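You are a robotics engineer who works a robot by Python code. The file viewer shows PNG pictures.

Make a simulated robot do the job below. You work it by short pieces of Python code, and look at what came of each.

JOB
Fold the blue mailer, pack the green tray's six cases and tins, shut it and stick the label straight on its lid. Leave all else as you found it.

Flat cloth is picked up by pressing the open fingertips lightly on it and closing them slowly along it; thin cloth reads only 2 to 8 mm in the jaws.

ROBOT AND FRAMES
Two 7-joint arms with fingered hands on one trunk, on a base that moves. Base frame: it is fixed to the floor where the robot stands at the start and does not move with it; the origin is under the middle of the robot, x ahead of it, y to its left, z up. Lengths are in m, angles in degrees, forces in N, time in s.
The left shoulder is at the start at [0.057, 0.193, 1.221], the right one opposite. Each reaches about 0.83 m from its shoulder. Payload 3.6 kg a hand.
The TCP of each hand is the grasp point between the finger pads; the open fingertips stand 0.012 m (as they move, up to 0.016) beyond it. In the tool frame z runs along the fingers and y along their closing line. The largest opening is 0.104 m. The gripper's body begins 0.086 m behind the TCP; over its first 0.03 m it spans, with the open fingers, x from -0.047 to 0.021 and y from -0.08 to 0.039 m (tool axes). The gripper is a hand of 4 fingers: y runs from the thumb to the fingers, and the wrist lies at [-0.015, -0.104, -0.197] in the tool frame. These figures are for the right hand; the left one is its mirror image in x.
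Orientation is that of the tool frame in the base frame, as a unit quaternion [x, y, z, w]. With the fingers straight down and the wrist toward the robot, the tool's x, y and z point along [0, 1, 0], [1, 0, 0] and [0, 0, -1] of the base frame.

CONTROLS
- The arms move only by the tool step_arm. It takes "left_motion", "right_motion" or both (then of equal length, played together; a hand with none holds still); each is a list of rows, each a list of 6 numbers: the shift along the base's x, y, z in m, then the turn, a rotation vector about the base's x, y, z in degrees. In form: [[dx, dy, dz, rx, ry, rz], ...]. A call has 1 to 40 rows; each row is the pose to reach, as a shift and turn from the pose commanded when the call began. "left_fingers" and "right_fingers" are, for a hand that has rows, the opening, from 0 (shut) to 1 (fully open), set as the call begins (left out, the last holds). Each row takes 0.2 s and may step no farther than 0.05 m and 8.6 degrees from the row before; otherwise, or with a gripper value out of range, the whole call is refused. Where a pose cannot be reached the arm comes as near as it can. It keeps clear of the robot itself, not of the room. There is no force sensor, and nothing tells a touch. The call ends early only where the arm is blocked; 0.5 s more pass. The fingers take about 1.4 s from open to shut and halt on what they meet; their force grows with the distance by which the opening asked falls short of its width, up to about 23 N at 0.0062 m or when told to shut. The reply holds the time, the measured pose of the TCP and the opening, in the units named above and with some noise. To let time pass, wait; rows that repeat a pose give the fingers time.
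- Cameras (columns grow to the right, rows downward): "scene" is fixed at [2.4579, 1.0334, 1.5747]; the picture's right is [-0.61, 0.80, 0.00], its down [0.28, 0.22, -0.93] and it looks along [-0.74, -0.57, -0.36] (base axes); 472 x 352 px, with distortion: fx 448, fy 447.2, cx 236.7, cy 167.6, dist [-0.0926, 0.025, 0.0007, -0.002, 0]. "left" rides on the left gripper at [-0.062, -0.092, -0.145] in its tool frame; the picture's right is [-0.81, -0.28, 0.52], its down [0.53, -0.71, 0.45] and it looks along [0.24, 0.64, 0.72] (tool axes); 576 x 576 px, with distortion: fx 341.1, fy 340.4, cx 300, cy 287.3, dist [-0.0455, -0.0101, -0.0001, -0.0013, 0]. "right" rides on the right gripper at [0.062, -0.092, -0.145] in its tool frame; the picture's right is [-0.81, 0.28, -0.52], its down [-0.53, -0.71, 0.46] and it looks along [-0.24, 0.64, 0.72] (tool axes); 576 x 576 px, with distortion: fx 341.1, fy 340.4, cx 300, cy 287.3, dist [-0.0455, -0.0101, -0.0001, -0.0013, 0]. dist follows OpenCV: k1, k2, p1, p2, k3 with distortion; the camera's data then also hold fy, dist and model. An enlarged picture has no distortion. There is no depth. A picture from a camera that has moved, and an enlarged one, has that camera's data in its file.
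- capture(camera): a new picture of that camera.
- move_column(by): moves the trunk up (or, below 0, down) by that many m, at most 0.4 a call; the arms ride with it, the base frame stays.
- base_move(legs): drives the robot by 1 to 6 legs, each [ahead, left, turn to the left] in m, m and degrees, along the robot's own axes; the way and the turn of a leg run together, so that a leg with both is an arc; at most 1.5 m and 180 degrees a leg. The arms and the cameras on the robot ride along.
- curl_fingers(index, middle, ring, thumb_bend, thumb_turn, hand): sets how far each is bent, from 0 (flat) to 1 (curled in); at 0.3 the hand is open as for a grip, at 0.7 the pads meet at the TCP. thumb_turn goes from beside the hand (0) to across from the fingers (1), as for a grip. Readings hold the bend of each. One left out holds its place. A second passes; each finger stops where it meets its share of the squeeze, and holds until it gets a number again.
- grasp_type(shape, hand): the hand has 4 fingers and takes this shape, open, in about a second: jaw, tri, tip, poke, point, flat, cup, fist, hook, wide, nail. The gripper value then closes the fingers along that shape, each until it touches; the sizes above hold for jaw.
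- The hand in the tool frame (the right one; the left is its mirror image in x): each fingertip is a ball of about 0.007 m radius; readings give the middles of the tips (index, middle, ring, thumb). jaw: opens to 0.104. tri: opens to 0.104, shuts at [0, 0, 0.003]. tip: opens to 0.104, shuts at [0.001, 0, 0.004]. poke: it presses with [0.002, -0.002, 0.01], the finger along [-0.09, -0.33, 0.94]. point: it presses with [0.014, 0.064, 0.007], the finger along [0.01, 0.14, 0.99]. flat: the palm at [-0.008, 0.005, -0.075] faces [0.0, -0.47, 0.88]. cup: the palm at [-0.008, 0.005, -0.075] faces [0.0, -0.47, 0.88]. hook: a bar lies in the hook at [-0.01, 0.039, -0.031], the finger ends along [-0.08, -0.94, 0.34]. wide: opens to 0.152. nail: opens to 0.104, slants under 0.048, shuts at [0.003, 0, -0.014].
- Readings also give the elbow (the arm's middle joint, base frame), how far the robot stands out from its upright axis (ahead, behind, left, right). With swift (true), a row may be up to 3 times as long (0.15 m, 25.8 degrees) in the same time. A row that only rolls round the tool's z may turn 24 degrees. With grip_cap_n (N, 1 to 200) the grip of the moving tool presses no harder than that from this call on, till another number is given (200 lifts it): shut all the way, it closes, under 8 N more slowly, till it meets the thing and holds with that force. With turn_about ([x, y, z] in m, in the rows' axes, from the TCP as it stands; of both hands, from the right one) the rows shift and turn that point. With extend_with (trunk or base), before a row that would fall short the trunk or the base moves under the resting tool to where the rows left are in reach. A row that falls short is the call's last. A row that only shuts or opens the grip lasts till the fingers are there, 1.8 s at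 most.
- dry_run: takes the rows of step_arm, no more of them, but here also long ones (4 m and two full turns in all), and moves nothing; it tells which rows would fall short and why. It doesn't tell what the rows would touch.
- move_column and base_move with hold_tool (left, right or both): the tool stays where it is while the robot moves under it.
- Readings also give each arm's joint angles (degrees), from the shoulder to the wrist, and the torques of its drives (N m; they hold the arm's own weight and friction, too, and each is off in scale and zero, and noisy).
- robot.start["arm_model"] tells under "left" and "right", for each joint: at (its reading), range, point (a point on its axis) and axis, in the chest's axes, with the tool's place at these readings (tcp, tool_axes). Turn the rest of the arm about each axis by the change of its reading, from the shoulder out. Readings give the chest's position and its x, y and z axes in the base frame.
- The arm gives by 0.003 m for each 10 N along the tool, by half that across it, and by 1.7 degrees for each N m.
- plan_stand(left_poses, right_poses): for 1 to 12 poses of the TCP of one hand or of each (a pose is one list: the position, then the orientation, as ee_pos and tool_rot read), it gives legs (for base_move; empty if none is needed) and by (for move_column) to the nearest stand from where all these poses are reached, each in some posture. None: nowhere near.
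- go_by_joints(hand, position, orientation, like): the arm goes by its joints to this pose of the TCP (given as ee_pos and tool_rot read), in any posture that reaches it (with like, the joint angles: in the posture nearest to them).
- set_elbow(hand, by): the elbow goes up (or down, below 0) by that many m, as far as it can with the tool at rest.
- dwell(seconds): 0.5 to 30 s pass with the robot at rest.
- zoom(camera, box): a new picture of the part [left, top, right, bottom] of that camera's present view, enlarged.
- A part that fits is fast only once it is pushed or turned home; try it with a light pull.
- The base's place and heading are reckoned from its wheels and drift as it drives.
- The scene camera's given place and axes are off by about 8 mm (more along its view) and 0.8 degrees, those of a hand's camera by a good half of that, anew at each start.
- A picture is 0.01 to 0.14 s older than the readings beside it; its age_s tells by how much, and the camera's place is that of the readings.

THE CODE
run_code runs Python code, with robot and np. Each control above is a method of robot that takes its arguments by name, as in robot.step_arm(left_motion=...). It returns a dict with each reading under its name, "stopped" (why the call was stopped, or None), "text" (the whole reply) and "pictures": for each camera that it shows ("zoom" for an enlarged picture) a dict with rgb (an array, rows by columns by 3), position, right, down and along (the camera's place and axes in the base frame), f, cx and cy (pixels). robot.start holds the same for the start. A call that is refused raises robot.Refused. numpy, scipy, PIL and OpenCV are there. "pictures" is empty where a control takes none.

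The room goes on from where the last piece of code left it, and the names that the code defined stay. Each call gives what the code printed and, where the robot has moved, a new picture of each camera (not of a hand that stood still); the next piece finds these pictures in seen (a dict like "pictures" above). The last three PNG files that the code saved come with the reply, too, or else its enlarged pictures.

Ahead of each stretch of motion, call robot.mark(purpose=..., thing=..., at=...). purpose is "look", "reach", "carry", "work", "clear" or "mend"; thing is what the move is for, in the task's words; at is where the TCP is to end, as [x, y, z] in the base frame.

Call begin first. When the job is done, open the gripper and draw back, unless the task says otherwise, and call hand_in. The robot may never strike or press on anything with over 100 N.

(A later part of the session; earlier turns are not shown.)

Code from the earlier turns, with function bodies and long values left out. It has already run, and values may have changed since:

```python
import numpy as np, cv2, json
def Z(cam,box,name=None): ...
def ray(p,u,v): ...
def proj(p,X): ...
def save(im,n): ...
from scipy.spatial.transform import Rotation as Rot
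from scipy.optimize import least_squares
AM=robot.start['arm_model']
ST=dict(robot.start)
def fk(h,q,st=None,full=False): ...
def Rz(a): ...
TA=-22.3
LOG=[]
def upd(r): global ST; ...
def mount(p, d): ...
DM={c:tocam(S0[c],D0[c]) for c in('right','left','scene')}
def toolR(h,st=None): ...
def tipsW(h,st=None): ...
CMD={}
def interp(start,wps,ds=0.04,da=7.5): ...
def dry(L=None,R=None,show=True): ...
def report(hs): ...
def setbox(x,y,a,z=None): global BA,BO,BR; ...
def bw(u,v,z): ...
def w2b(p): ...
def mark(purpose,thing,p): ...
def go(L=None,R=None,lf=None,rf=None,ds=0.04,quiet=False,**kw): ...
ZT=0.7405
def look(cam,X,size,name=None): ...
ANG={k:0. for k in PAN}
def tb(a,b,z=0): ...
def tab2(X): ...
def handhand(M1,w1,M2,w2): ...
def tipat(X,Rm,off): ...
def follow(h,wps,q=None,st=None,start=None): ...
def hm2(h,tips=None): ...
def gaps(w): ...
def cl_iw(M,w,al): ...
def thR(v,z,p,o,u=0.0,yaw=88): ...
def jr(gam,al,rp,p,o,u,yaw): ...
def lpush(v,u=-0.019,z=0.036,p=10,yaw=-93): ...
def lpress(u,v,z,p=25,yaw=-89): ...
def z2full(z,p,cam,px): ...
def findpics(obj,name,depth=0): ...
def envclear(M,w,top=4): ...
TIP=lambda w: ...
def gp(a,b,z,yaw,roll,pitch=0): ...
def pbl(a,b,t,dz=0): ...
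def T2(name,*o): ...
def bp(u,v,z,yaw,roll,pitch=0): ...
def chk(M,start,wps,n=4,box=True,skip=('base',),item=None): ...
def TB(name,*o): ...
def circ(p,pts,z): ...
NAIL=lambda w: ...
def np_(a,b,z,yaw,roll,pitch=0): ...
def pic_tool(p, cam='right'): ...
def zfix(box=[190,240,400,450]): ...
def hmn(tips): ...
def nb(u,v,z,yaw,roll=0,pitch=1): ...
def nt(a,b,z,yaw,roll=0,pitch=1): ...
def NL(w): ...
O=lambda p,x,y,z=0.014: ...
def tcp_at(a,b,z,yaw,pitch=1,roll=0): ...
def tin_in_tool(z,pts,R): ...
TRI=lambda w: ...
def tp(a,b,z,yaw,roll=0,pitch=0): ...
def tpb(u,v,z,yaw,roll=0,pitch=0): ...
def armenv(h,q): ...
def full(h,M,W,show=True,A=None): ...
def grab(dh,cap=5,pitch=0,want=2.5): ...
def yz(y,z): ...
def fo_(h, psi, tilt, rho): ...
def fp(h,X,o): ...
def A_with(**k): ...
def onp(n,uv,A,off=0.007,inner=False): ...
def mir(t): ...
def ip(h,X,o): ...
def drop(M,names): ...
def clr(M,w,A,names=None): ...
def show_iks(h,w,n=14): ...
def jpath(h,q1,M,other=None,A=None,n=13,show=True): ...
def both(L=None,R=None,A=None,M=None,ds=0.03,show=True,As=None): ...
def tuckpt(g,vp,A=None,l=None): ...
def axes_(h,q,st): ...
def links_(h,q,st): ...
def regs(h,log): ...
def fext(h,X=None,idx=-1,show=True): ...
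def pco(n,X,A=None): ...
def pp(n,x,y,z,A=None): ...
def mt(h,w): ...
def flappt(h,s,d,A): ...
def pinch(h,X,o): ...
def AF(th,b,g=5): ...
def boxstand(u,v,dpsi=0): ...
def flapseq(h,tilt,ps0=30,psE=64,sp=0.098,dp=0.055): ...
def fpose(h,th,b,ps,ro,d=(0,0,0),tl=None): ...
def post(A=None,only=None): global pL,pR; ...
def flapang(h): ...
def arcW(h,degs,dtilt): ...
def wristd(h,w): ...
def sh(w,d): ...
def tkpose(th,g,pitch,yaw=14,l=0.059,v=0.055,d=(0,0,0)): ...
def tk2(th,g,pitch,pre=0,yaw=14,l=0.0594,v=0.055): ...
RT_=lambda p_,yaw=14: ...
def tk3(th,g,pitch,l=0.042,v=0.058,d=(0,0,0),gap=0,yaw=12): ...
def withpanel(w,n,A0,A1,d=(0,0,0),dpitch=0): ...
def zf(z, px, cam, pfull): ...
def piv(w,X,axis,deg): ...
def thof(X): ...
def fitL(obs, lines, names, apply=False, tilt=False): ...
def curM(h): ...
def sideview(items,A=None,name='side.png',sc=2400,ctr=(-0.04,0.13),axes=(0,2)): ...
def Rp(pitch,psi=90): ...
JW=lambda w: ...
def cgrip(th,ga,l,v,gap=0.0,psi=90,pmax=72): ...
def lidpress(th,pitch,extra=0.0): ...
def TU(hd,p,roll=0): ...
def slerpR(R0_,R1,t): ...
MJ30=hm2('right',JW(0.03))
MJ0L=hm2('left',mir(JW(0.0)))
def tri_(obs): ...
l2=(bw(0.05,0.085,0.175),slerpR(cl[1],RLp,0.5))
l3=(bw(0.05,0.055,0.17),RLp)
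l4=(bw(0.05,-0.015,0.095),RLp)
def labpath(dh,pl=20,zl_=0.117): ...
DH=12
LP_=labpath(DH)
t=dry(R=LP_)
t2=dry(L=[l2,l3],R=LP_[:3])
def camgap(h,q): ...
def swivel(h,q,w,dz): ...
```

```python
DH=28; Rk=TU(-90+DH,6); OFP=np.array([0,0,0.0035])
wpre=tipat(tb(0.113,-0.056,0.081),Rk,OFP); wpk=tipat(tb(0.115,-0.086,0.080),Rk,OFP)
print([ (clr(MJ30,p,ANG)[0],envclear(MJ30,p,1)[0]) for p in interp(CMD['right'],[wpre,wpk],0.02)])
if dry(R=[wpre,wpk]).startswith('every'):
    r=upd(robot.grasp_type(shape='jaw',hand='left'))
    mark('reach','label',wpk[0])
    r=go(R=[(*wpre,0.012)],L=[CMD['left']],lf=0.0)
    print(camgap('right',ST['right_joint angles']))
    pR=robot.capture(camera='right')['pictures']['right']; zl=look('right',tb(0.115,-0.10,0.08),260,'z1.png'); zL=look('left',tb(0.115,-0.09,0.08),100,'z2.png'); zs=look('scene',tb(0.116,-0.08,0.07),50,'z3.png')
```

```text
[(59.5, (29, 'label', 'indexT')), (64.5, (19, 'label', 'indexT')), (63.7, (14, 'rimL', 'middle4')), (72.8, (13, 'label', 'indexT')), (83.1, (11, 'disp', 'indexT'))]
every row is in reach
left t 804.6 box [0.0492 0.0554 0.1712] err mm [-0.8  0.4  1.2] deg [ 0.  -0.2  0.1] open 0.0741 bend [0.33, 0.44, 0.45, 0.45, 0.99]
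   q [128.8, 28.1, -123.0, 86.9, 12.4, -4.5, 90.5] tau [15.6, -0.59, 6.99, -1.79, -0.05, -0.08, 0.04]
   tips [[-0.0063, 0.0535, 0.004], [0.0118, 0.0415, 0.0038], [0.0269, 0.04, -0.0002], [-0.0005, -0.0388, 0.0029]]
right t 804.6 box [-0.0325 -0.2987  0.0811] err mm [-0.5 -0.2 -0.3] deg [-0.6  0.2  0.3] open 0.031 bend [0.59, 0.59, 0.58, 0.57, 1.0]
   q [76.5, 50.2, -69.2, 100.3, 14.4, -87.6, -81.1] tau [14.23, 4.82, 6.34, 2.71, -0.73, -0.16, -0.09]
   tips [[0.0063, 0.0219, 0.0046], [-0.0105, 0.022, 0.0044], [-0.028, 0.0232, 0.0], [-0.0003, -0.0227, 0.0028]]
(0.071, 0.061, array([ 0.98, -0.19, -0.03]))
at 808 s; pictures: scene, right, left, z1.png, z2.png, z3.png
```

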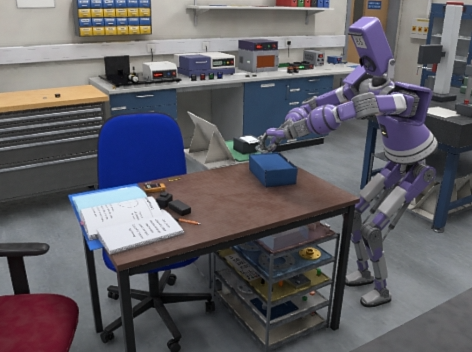

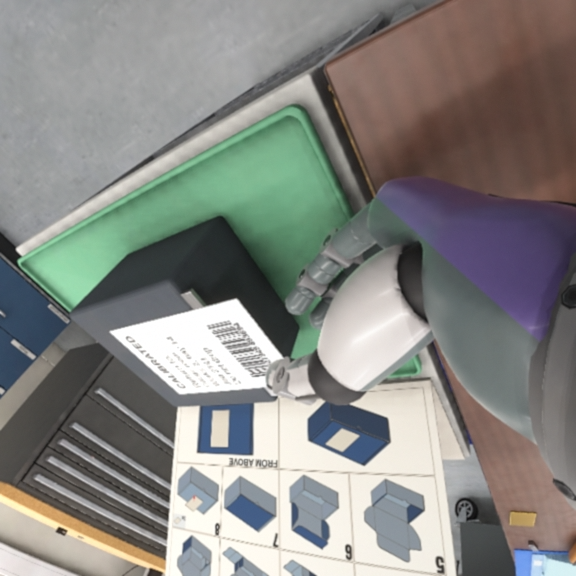

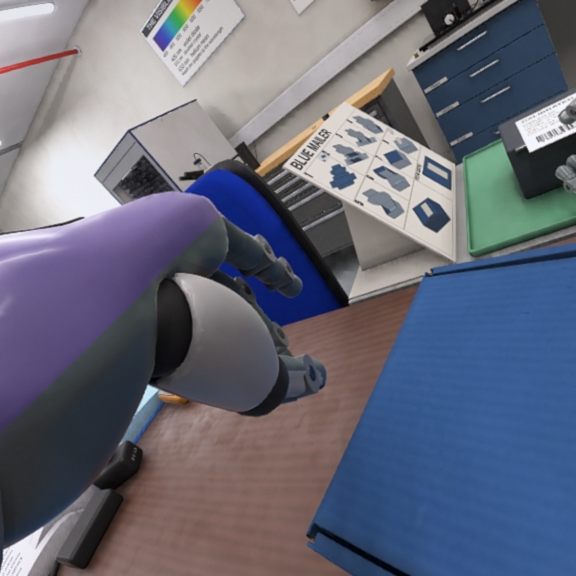

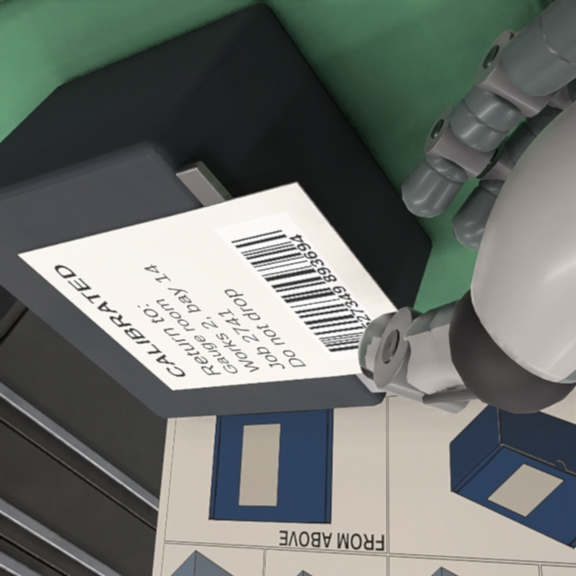

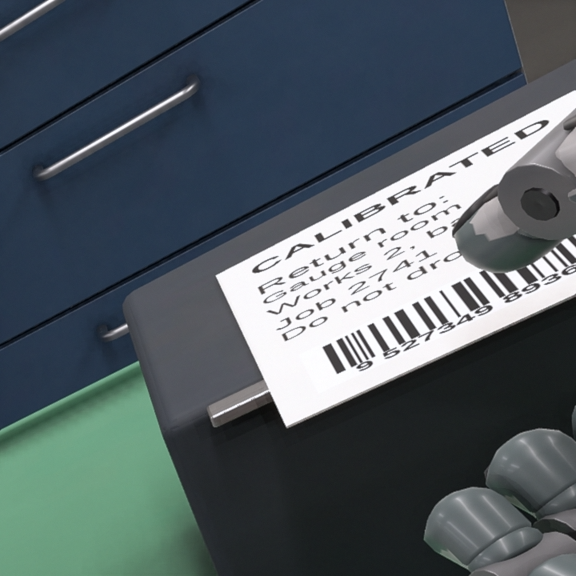

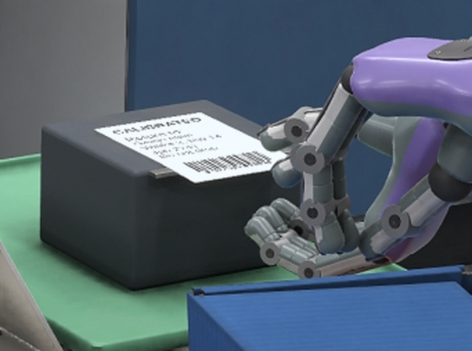

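```python
def onzt(p,c,px,z):
    o,d=ray(mount(p,DM[c]),*px); return o+d*(ZT+z-o[2])/d[2]
X,e=tri_([(zl,'right',(173,390)),(zL,'left',(216,275))]); print('C',np.round(tab2(X),4),e)
X,e=tri_([(zl,'right',(173,390)),(zs,'scene',(95,129))]); print('C',np.round(tab2(X),4),e)
X,e=tri_([(zL,'left',(287,428)),(zs,'scene',(194,183))]); print('D',np.round(tab2(X),4),e)
for z in(0.079,0.081):
    print(z,[np.round(tab2(onzt(zl,'right',px,z))[:2],4).tolist() for px in((298,183),(19,254),(173,390),(177,172),(200,162))],[np.round(tab2(onzt(zL,'left',px,z))[:2],4).tolist() for px in((216,275),(287,428),(208,407),(214,416))])
print('tips',np.round([tab2(x) for x in tipsW('right')],4).tolist())
for x in tipsW('right'): print(np.round(proj(mount(zl,DM['right']),x)[0]),np.round(proj(mount(zL,DM['left']),x)[0]))
```

```text
C [ 0.159  -0.1883  0.0809] [0.4, 0.4]
C [ 0.1545 -0.1815  0.0825] [2.1, 2.1]
D [ 0.1572 -0.0623  0.0824] [1.5, 1.5]
0.079 [[0.0818, -0.076], [0.084, -0.1933], [0.1622, -0.1929], [0.0697, -0.1077], [0.0686, -0.0985]] [[0.1588, -0.1929], [0.1572, -0.0743], [0.1694, -0.1064], [0.1688, -0.0994]]
0.081 [[0.0804, -0.0741], [0.0825, -0.1894], [0.1595, -0.189], [0.0684, -0.1053], [0.0674, -0.0962]] [[0.1589, -0.1868], [0.1572, -0.0695], [0.1693, -0.1012], [0.1687, -0.0943]]
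tips [[0.1062, -0.0582, 0.0589], [0.1209, -0.0501, 0.0587], [0.1342, -0.0378, 0.0578], [0.1136, -0.0572, 0.1034]]
[424. 184.] [627. 410.]
[473. 216.] [545. 464.]
[532. 239.] [479. 524.]
[396. 336.] [523. 230.]
at 808 s; pictures: none, as the robot has not moved
```

```python
wpk=tipat(tb(0.119,-0.0838,0.0808),Rk,OFP)
mark('reach','label',wpk[0])
r=go(R=[(*wpk,0.008)],quiet=True)
if not r.get('stopped'):
    r=go(R=[wpk],rf=0.0,grip_cap_n=12); report(['left']); fext('right',np.array(ST['right_ee_pos']))
print('tips',np.round([tab2(x) for x in tipsW('right')],4).tolist())
zl=look('right',tb(0.115,-0.11,0.08),260,'z1.png'); zL=look('left',tb(0.115,-0.09,0.08),100,'z2.png'); zs=look('scene',tb(0.116,-0.08,0.07),50,'z3.png')
```

```text
right t 812.6 box [-0.0197 -0.3251  0.0838] err mm [-0.  -1.   2.6] deg [-0.4  0.3  0.2] open 0.0 bend [0.71, 0.71, 0.72, 0.69, 1.0]
   q [77.3, 51.7, -68.2, 96.6, 15.8, -83.4, -83.6] tau [14.59, 4.12, 6.56, 3.27, -0.81, 0.18, -0.11]
   tips [[0.0042, 0.0035, 0.0036], [-0.0104, 0.0029, 0.0027], [-0.0287, -0.0001, 0.0002], [-0.0003, -0.0075, 0.0019]]
left t 812.6 box [0.0492 0.0552 0.1713] err mm [-0.8  0.2  1.3] deg [ 0.2 -0.2  0. ] open 0.0003 bend [0.73, 0.73, 0.71, 0.73, 1.0]
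   q [128.8, 28.1, -123.0, 86.9, 12.4, -4.5, 90.5] tau [15.17, -0.08, 6.85, -1.99, -0.09, -0.08, 0.04]
   tips [[-0.0059, -0.0013, -0.0005], [0.0102, -0.0018, 0.0001], [0.0271, 0.0035, 0.0005], [0.001, 0.0116, -0.0042]]
right F (box axes) [-0.3  2.5  1.1] +- [0.5 0.4 0.4] misfit [-1.6 -0.8 -0.3  0.  -0.9 -0.3 -0.4]
tips [[0.1149, -0.0865, 0.08], [0.1274, -0.0789, 0.0805], [0.1425, -0.0683, 0.0836], [0.1187, -0.0838, 0.0911]]
at 813 s; pictures: scene, right, left, z1.png, z2.png, z3.png
```

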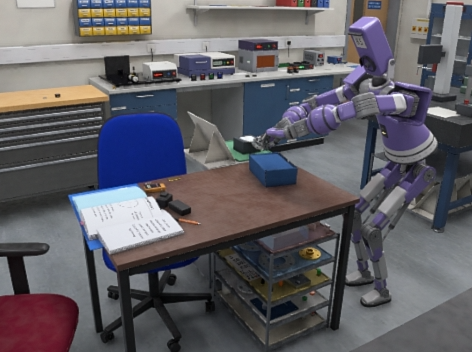

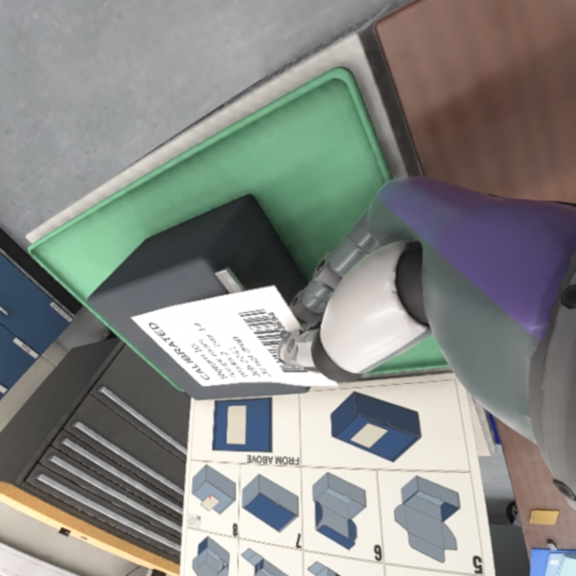

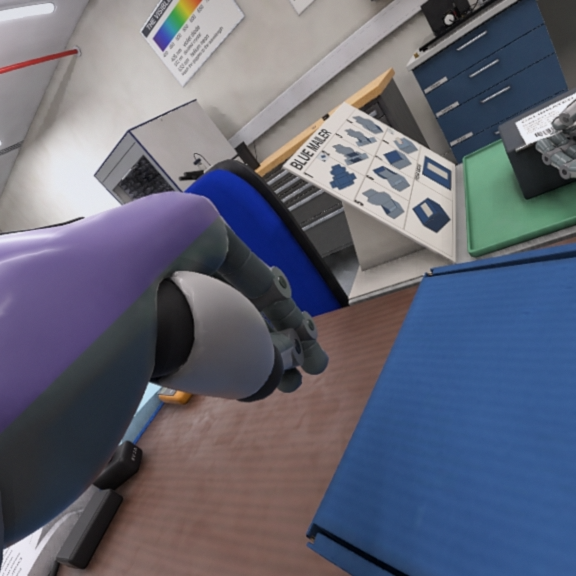

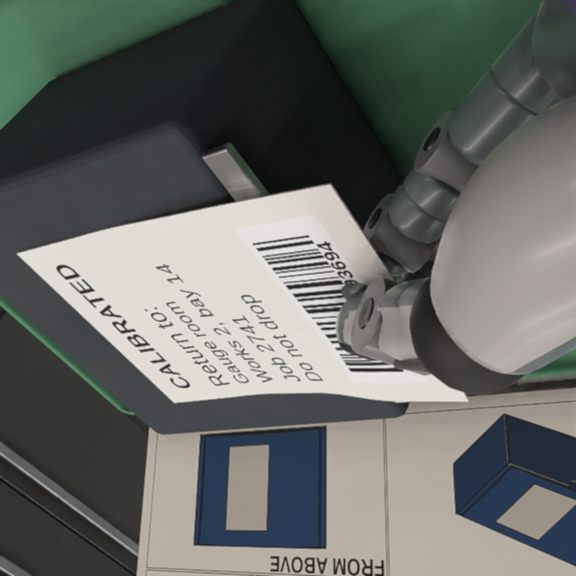

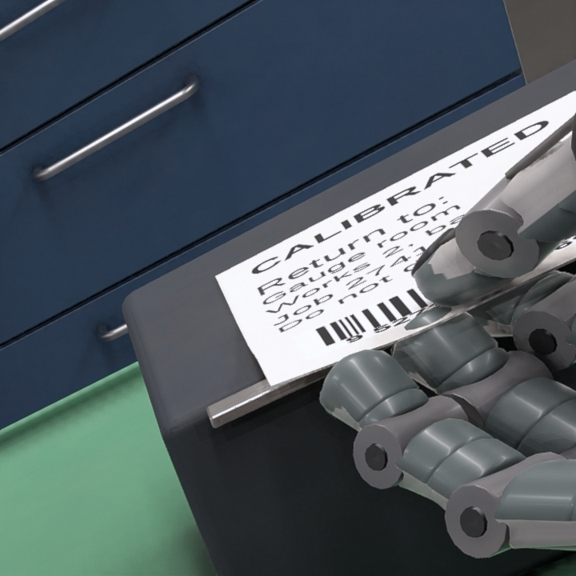

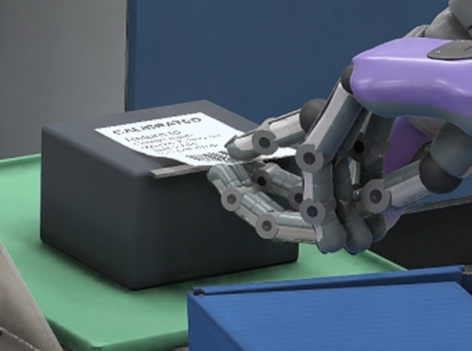

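```python
X,e=tri_([(zl,'right',(468,401)),(zL,'left',(272,386))]); print('D',np.round(tab2(X),4),e)
def peel(x0,ang=45):
    a_=np.radians(ang); return (wpk[0]+Rz(TA)@np.array([0,-x0*(1-np.cos(a_)),x0*np.sin(a_)]),wpk[1])
W_=[peel(0.04)]
if dry(R=[peel(0.04),peel(0.115)]).startswith('every'):
    mark('carry','label',bw(-0.037,-0.019,0.117))
    r=go(R=[(*w,0.006) for w in W_]); fext('right',np.array(ST['right_ee_pos']))
    zl=look('right',tb(0.115,-0.12,0.09),260,'z1.png'); zL=look('left',tb(0.115,-0.10,0.09),110,'z2.png'); zs=look('scene',tb(0.116,-0.10,0.08),50,'z3.png')
```

```text
D [ 0.1571 -0.0739  0.0903] [0.6, 0.6]
every row is in reach
right t 814.2 box [-0.0178 -0.3353  0.1119] err mm [-0.8  0.2  2.4] deg [-0.4  0.3  0.2] open 0.0 bend [0.71, 0.71, 0.72, 0.69, 1.0]
   q [79.2, 54.1, -66.5, 99.0, 18.6, -84.8, -86.3] tau [14.04, 4.97, 6.72, 2.16, -0.87, -0.12, -0.06]
   tips [[0.0042, 0.0035, 0.0036], [-0.0104, 0.0029, 0.0027], [-0.0287, -0.0001, 0.0002], [-0.0003, -0.0075, 0.0019]]
right F (box axes) [-0.7  0.5  0.7] +- [0.5 0.4 0.4] misfit [-1.1  0.4 -0.3  0.6 -0.6  0.  -0.4]
at 814 s; pictures: scene, right, z1.png, z2.png, z3.png
```

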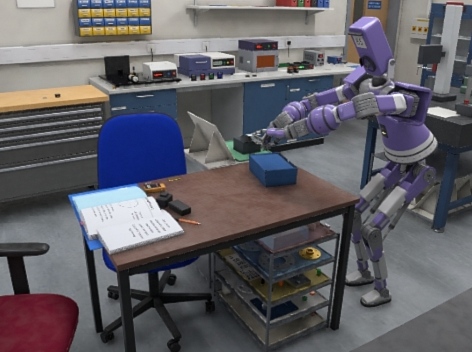

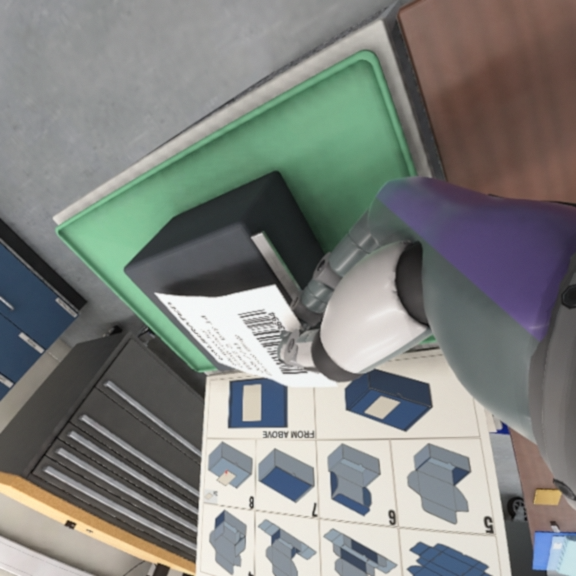

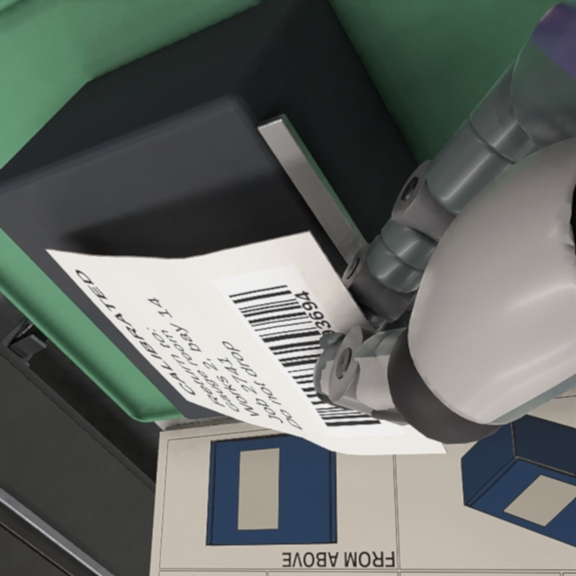

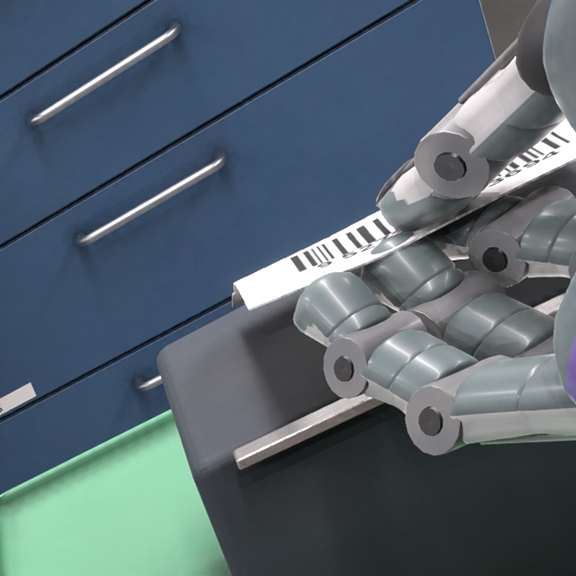

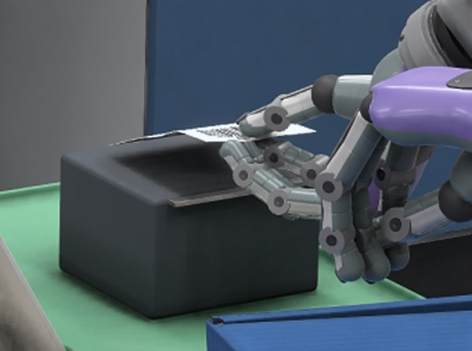

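```python
c1=(wpk[0]+Rz(TA)@np.array([0,-0.008,0.06]),wpk[1]); c2=(wpk[0]+Rz(TA)@np.array([0.003,0.03,0.09]),Rz(8)@wpk[1])
if dry(R=[c1,c2]).startswith('every'):
    r=go(R=[(*c1,0.012),(*c2,0.016)]); print(camgap('right',ST['right_joint angles']))
    Xl=np.array(ST['right_ee_pos'])+Rz(TA)@np.array([0,-0.04,-0.02])
    zl=look('right',Xl,260,'z1.png'); zL=look('left',Xl,150,'z2.png'); zs=look('scene',Xl,50,'z3.png')
```

```text
every row is in reach
right t 816.1 box [-0.0259 -0.292   0.1731] err mm [-2.2  2.2  1.9] deg [-0.3  0.2 -0.1] open 0.0 bend [0.7, 0.71, 0.72, 0.69, 1.0]
   q [84.6, 57.4, -66.2, 112.0, 23.6, -90.8, -90.6] tau [13.44, 3.86, 6.86, 1.7, -0.92, -0.07, -0.01]
   tips [[0.0065, 0.0017, 0.0029], [-0.0109, 0.0032, 0.0031], [-0.0287, -0.0001, 0.0002], [0.0003, -0.0078, 0.0034]]
(0.072, 0.061, array([ 1.  , -0.01, -0.09]))
at 816 s; pictures: scene, right, z1.png, z2.png, z3.png
```

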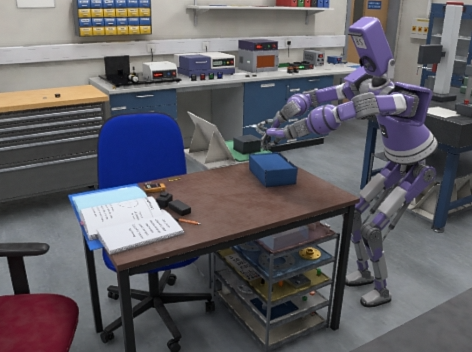

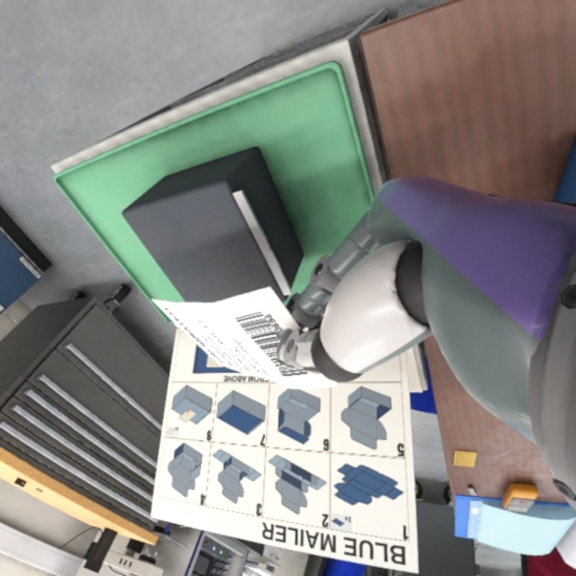

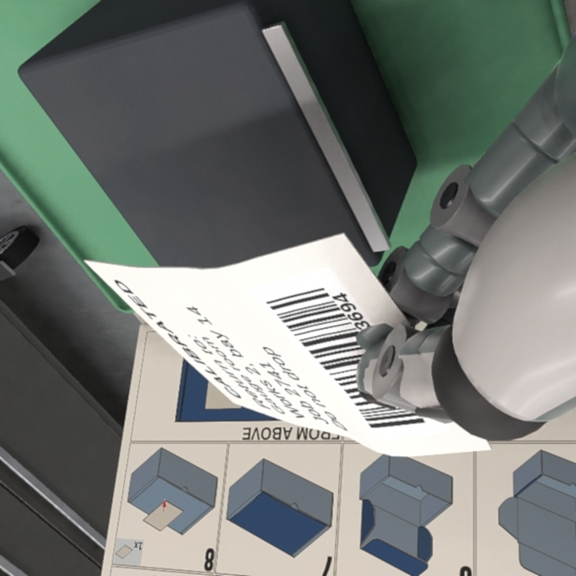

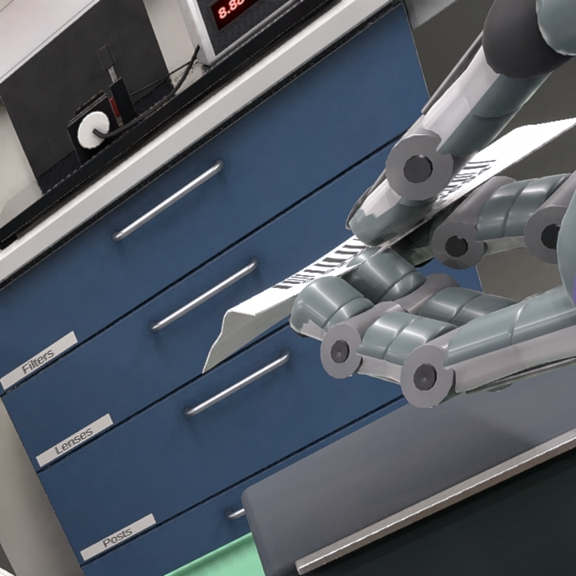

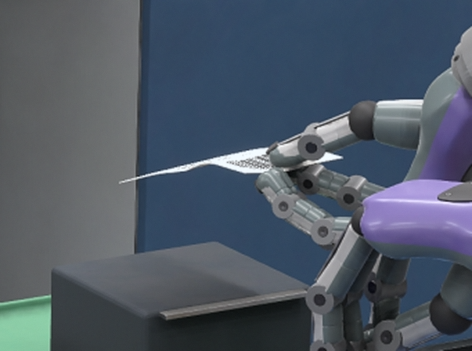

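```python
LW_=0.0765; LL_=0.116
def labpts(x,w,S=None):
    # x: pos(3, mm, tool) of the held end's middle, rotvec(3, deg), bends b1,b2 (deg, down +), l1,l2 (mm)
    R0_=Rot.from_rotvec(np.radians(x[3:6])).as_matrix(); o=np.array(x[:3])/1000
    # label axes in tool: z along the label, y down, x across
    ls=[x[8]/1000,x[9]/1000,LL_-(x[8]+x[9])/1000]; an=np.radians([0,x[6],x[6]+x[7]]); P_=[np.zeros(3)]
    for l_,a_ in zip(ls,an): P_.append(P_[-1]+l_*np.array([0,np.sin(a_),np.cos(a_)]))
    out=np.array([[o+R0_@(p+[s*LW_/2,0,0]) for p in P_] for s in(1,-1)])
    return out@w[1].T+w[0]   # [side(+x,-x)][0..3]
def fitlab(obs,lines,w,x0):
    def g(x):
        X=labpts(x,w); out=[]
        for p,c,(s,i),px,wt in obs:
            oo,d=ray(mount(p,DM[c]),*px); e=X[s,i]-oo; out+=list((e-d*(e@d)/(d@d))*1000*wt)
        for p,c,(s,i),(s2,i2),px,wt in lines:
            oo,d=ray(mount(p,DM[c]),*px); nn=np.cross(X[s2,i2]-X[s,i],d); out.append((X[s,i]-oo)@nn/np.linalg.norm(nn)*1000*wt)
        return np.r_[out,(x[8]-38.7)*0.2,(x[9]-38.7)*0.2]
    s=least_squares(g,x0,loss='soft_l1',f_scale=1.0); no=len(obs)
    print(np.round(s.x,1),'res',np.round(np.linalg.norm(s.fun[:3*no].reshape(-1,3),axis=1),1).tolist(),np.round(s.fun[3*no:-2],1).tolist()); return s.x
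wR=(np.array(ST['right_ee_pos']),toolR('right'))
obs=[(zl,'right',(0,0),(344,234),1),(zl,'right',(0,1),(215,268),.7),(zl,'right',(0,3),(84,261),1),(zl,'right',(1,0),(491,449),1),(zl,'right',(1,1),(378,456),.7),(zl,'right',(1,3),(228,406),.3),
     (zL,'left',(1,0),(258,313),.7),(zL,'left',(1,1),(226,311),.7),(zL,'left',(1,3),(202,373),.7),(zL,'left',(0,1),(527,125),.7),(zs,'scene',(1,3),(119,183),.2),(zs,'scene',(0,0),(343,157),.2)]
lines=[(zl,'right',(0,3),(1,3),(150,330),1),(zl,'right',(0,0),(1,0),(395,308),1)]
xl=fitlab(obs,lines,wR,[-5,0,-8,0,28,0,10,0,38.7,38.7])
X=labpts(xl,wR); print(np.round([[tab2(p) for p in s] for s in X],4))
def drawlab(p,c,X,name):
    im=p['rgb'].copy(); q=mount(p,DM[c])
    for s in X:
        for pt in proj(q,s): cv2.circle(im,(int(round(pt[0])),int(round(pt[1]))),3,(255,0,0),1)
    save(im,name)
drawlab(zl,'right',X,'z1.png'); drawlab(zL,'left',X,'z2.png'); drawlab(zs,'scene',X,'z3.png')
```

```text
[-4.4 -5.9 -7.   3.1 25.7  3.4 16.3 -0.  37.9 38.7] res [0.4, 0.7, 0.6, 0.9, 0.7, 0.3, 0.2, 0.2, 2.2, 1.1, 1.7, 1.2] [0.6, -0.1]
[[[ 0.0809 -0.0469  0.179 ]
  [ 0.0875 -0.0842  0.177 ]
  [ 0.0941 -0.1201  0.1642]
  [ 0.1008 -0.1567  0.1511]]

 [[ 0.1563 -0.0337  0.1804]
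  [ 0.1629 -0.0709  0.1784]
  [ 0.1694 -0.1068  0.1656]
  [ 0.1761 -0.1435  0.1525]]]
at 816 s; pictures: z1.png, z2.png, z3.png
```

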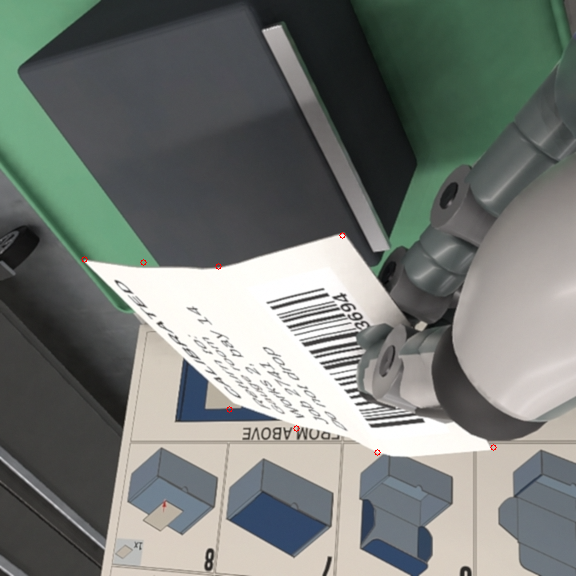

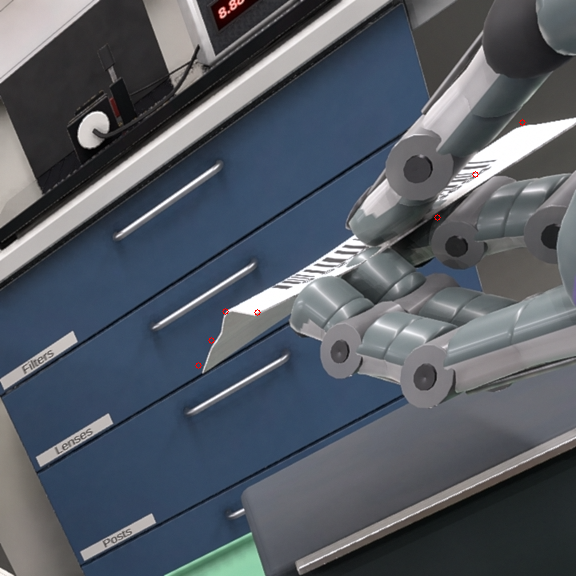

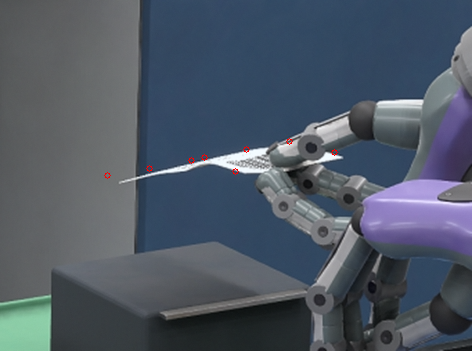

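```python
def labframe(x,w):
    X=labpts(x,w); ex=X[0,0]-X[1,0]; ex/=np.linalg.norm(ex); ez=(X[0,1]+X[1,1]-X[0,0]-X[1,0]); ez/=np.linalg.norm(ez)
    return (X[0,0]+X[1,0])/2,np.array([ex,np.cross(ez,ex),ez]).T
def hold_for(x,p1,far,hd=None):
    # tool pose that has the held strip pitched p1 down along +u, level across, and the far edge's middle at 'far' (box)
    I=(np.zeros(3),np.eye(3)); o,F_=labframe(x,I); R_=TU((BA-TA) if hd is None else hd,p1)@F_.T; X=labpts(x,I); e=(X[0,3]+X[1,3])/2
    return (bw(*far)-R_@e,R_)
MRL=hm2('right')
hv=hold_for(xl,25,(0.066,-0.019,0.102)); print(np.round(w2b(labpts(xl,hv).reshape(-1,3)),3).tolist(),np.round(w2b(hv[0]),3))
c=CMD['right']
m1=(bw(-0.035,-0.19,0.185),slerpR(c[1],hv[1],0.45)); m2=(bw(-0.027,-0.07,0.185),slerpR(c[1],hv[1],0.88))
low=(hv[0]+BR@np.array([-0.017,0,-0.055]),hv[1]); out=(low[0]+BR@np.array([-0.03,0,0.012]),hv[1])
W_=[m1,m2,hv,low,out]
for (qq,e,an),w in zip(follow('right',W_),W_): print(np.round(qq).astype(int),round(float(e),1),camgap('right',qq)[1],clr(MRL,w,ANG),handhand(MJ0L,CMD['left'],MRL,w),handhand(MJ0L,l4,MRL,w),round(w2b(labpts(xl,w).reshape(-1,3))[:,2].min(),3),np.round(w2b(w[0]),3))
ML_=MJ0L[1]@CMD['left'][1].T+CMD['left'][0]
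print([int(np.linalg.norm(labpts(xl,p).reshape(-1,1,3)-ML_[None],axis=2).min()*1000) for p in interp(c,[m1,m2,hv],0.03)])
dry(R=W_); dry(R=interp(c,W_,0.03))
```

```text
[[-0.027, -0.057, 0.17], [0.007, -0.057, 0.154], [0.036, -0.057, 0.128], [0.066, -0.057, 0.102], [-0.027, 0.019, 0.17], [0.007, 0.019, 0.154], [0.036, 0.019, 0.128], [0.066, 0.019, 0.102]] [-0.022 -0.02   0.161]
[  88   61  -65  122   42  -80 -111] 0.0 0.081 (75.9, 'stR', 'ring3') (200, 'index5', 'ringT') (142, 'index2', 'ring7') 0.145 [-0.035 -0.19   0.185]
[  93   51  -65  116   62  -75 -137] 0.0 0.093 (74.0, 'front', 'middle4') (106, 'index6', 'ringT') (54, 'palm', 'ringT') 0.129 [-0.027 -0.07   0.185]
[  92   45  -67  110   64  -73 -143] 0.0 0.094 (52.8, 'front', 'middle4') (77, 'index7', 'thumbT') (24, 'palm', 'ringT') 0.102 [-0.022 -0.02   0.161]
[  86   46  -70  111   58  -67 -142] 0.0 0.094 (-4.7, 'front', 'middle4') (103, 'indexT', 'thumb6') (42, 'thumb2', 'thumb6') 0.047 [-0.039 -0.02   0.106]
[  85   49  -69  119   56  -69 -138] 0.0 0.094 (11.2, 'front', 'middle6') (123, 'indexT', 'thumb6') (65, 'cam', 'ringT') 0.059 [-0.069 -0.02   0.118]
[288, 265, 244, 223, 203, 180, 159, 135, 110, 85, 63, 51]
every row is in reach
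every row is in reach
at 816 s; pictures: scene
```

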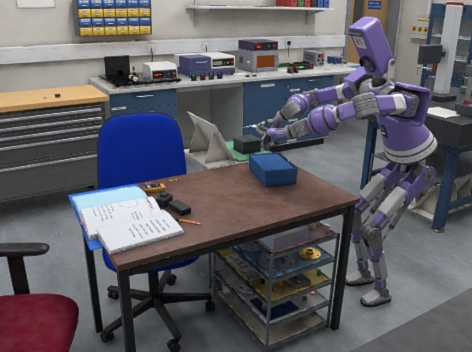

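```python
def layp(x,a1,a2,a3,far,hd=None):
    y=np.array(x,float); y[6]=a2-a1; y[7]=a3-a2; return hold_for(y,a1,far,hd),y
FAR=np.array([0.0675,-0.019,0.0848])
SEQ=[(15,31,31),(21,24,20),(29,16,8),(37,6,0)]
LAYW=[layp(xl,*a,FAR)[0] for a in SEQ]; hv=(LAYW[0][0]+[0,0,0.016],LAYW[0][1])
m1=(bw(-0.037,-0.19,0.175),slerpR(c[1],hv[1],0.45)); m2=(bw(-0.03,-0.07,0.165),slerpR(c[1],hv[1],0.88))
W_=[m1,m2,hv]+LAYW
lp=[(bw(0.052,-0.015,0.096),fo_('left',ps,tl,90)) for ps,tl in((40,65),(20,65),(10,55))]
for (qq,e,an),w in zip(follow('right',W_),W_): print(np.round(qq).astype(int),round(float(e),1),camgap('right',qq)[1],clr(MRL,w,ANG),handhand(MJ0L,CMD['left'],MRL,w),[handhand(MJ0L,l_,MRL,w)[0] for l_ in lp],round(w2b(labpts(xl,w).reshape(-1,3))[:,2].min(),3),np.round(w2b(w[0]),3))
dry(R=interp(c,W_,0.03))
for l_ in lp: print(round(wristd('left',l_),3)); dry(L=[l_])
```

```text
[  85   62  -67  124   33  -77 -107] 0.0 0.081 (63.5, 'stR', 'ring3') (202, 'index5', 'ringT') [143, 139, 142] 0.144 [-0.037 -0.19   0.175]
[  89   55  -70  121   47  -66 -131] 0.0 0.093 (47.2, 'front', 'middle3') (110, 'index7', 'ringT') [58, 66, 70] 0.125 [-0.03  -0.07   0.165]
[  89   49  -72  117   49  -63 -137] 0.0 0.094 (26.3, 'front', 'middle3') (87, 'indexT', 'thumbT') [34, 49, 53] 0.1 [-0.03  -0.02   0.143]
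[  87   48  -73  116   47  -61 -137] 0.0 0.094 (10.4, 'front', 'middle3') (91, 'indexT', 'thumbT') [34, 51, 57] 0.084 [-0.03  -0.02   0.127]
[  89   47  -73  113   54  -64 -139] 0.0 0.094 (7.1, 'front', 'middle4') (96, 'indexT', 'thumb6') [38, 55, 62] 0.067 [-0.035 -0.02   0.119]
[  91   45  -72  108   64  -68 -143] 0.0 0.094 (2.7, 'front', 'middle4') (99, 'indexT', 'thumb6') [41, 58, 64] 0.045 [-0.038 -0.02   0.11 ]
[  92   42  -72  102   73  -73 -147] 0.0 0.094 (0.8, 'front', 'middle4') (101, 'indexT', 'thumb6') [41, 58, 62] 0.026 [-0.038 -0.02   0.102]
every row is in reach
0.515
every row is in reach
0.56
every row is in reach
0.591
every row is in reach
at 816 s; pictures: scene
```

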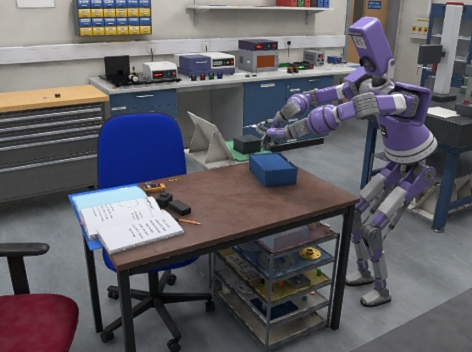

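```python
mark('carry','label',LAYW[-1][0])
r=go(R=[(*m1,0.03),(*m2,0.025),(*hv,0.015)],L=[CMD['left']],lf=0.2)
pR=robot.capture(camera='right')['pictures']['right']; pL=robot.capture(camera='left')['pictures']['left']
Xl=bw(0.02,-0.019,0.11)
zl=look('right',Xl,330,'z1.png'); zL=look('left',Xl,330,'z2.png'); zs=look('scene',Xl,70,'z3.png')
```

```text
left t 819.3 box [0.0496 0.0555 0.1711] err mm [-0.4  0.5  1.1] deg [ 0.2 -0.2  0. ] open 0.0109 bend [0.73, 0.72, 0.62, 0.79, 1.0]
   q [128.5, 28.1, -122.9, 86.7, 12.3, -4.4, 90.4] tau [15.74, -0.69, 6.7, -2.11, -0.03, 0.03, 0.12]
   tips [[-0.0059, 0.002, -0.0009], [0.0112, 0.0029, -0.0022], [0.0267, 0.0174, 0.0001], [0.0012, 0.0101, -0.0071]]
right t 819.3 box [-0.0298 -0.0197  0.1443] err mm [0.1 0.6 1.4] deg [-0.5 -0.1  0.2] open 0.0 bend [0.7, 0.71, 0.72, 0.69, 1.0]
   q [88.2, 48.7, -72.0, 117.1, 48.4, -63.6, -137.2] tau [13.71, 2.58, 7.05, 2.54, -0.51, 0.59, -0.08]
   tips [[0.0065, 0.0017, 0.0029], [-0.0116, 0.0013, 0.0029], [-0.0287, -0.0001, 0.0002], [0.0001, -0.0074, 0.0013]]
at 823 s; pictures: scene, right, left, z1.png, z2.png, z3.png
```

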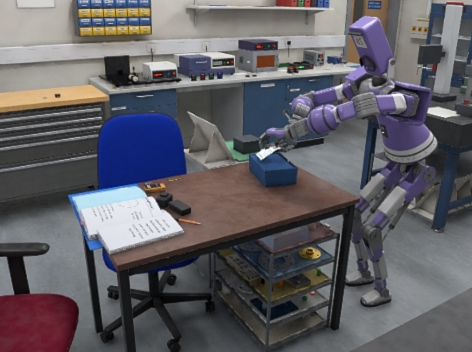

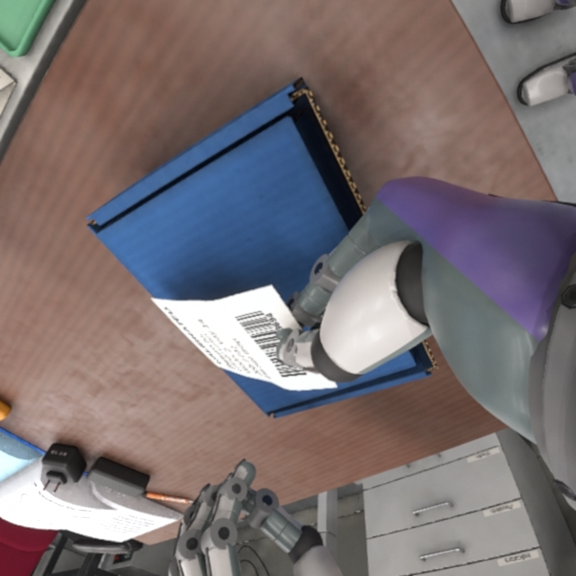

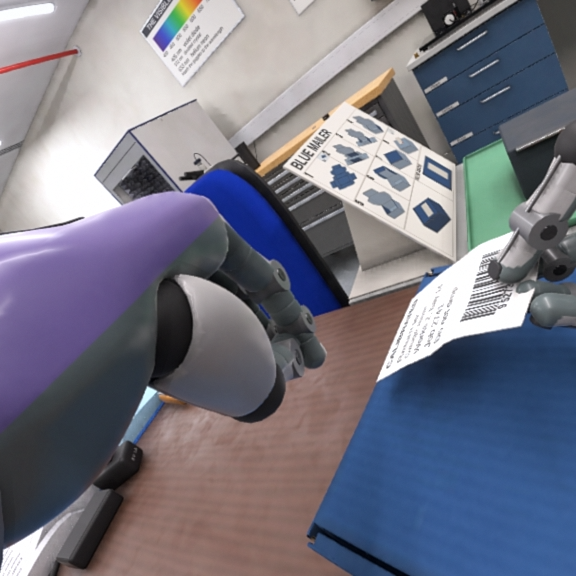

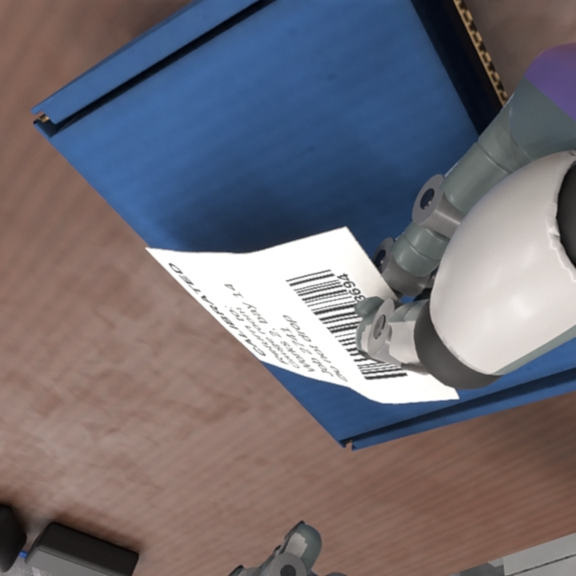

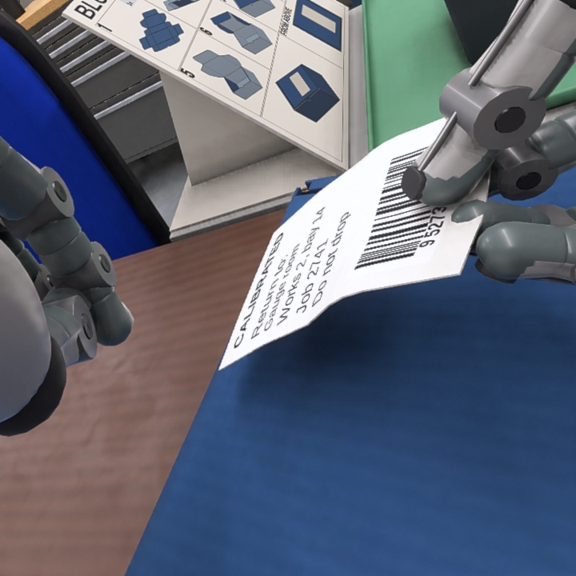

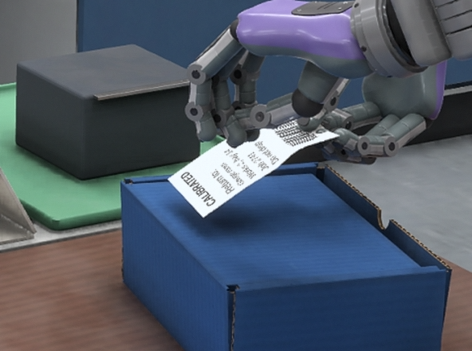

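```python
wR=(np.array(ST['right_ee_pos']),toolR('right'))
obs=[(zl,'right',(0,0),(346,227),1),(zl,'right',(0,1),(243,252),.5),(zl,'right',(0,3),(146,248),1),(zl,'right',(1,0),(459,399),1),(zl,'right',(1,1),(385,403),.5),(zl,'right',(1,3),(259,361),1),
     (zL,'left',(1,0),(462,274),1),(zL,'left',(1,1),(340,297),.5),(zL,'left',(1,3),(219,371),1),(zL,'left',(0,3),(274,233),1)]
xl2=fitlab(obs,[],wR,xl); X=labpts(xl2,wR); print(np.round(w2b(X.reshape(-1,3)),4))
xl3=fitlab(obs[:6],[],wR,xl); print(np.round(w2b(labpts(xl3,wR).reshape(-1,3)),4))
for a,b in(((146,248),(274,233)),((259,361),(219,371)),((459,399),(462,274))):
    Y,e=tri_([(zl,'right',a),(zL,'left',b)]); print(np.round(w2b(Y),4),e)
zA=Z('right',[76,190,146,260],'z1.png'); zB=Z('right',[262,70,332,140],'z2.png'); zC=Z('right',[240,365,310,435],'z3.png')
zD=Z('left',[290,506,360,576]); zE=Z('left',[400,245,470,315]); zF=Z('right',[380,330,450,400])
save(np.hstack([zD['rgb'],zE['rgb'],zF['rgb']]),'z4.png'); save(np.hstack([zA['rgb'],zB['rgb'],zC['rgb']]),'z5.png'); save(zl['rgb'],'z6.png')
```

```text
[-3.1 -8.2 -6.7  4.8 25.8  2.6 19.6  0.  33.6 38.7] res [1.6, 1.9, 1.1, 1.8, 1.0, 0.7, 0.3, 0.5, 1.8, 0.2] []
[[-0.0343 -0.0574  0.1549]
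 [-0.0016 -0.0574  0.1473]
 [ 0.031  -0.0575  0.1264]
 [ 0.0678 -0.0577  0.1028]
 [-0.0346  0.0191  0.1537]
 [-0.0019  0.0191  0.1461]
 [ 0.0307  0.019   0.1252]
 [ 0.0675  0.0188  0.1016]]
[-2.5 -9.3 -8.1  4.1 25.8  3.5 18.5  0.  34.9 38.7] res [1.2, 1.4, 1.0, 1.2, 1.5, 0.9] []
[[-0.035  -0.0585  0.1558]
 [-0.0011 -0.0585  0.1474]
 [ 0.0315 -0.0585  0.1267]
 [ 0.0673 -0.0585  0.1039]
 [-0.0351  0.018   0.1556]
 [-0.0013  0.018   0.1472]
 [ 0.0314  0.018   0.1265]
 [ 0.0672  0.018   0.1037]]
[ 0.0679 -0.0575  0.1034] [0.6, 0.6]
[0.0672 0.0186 0.101 ] [1.2, 1.2]
[-0.0341  0.0198  0.1544] [0.8, 0.8]
at 828 s; pictures: z4.png, z5.png, z6.png
```

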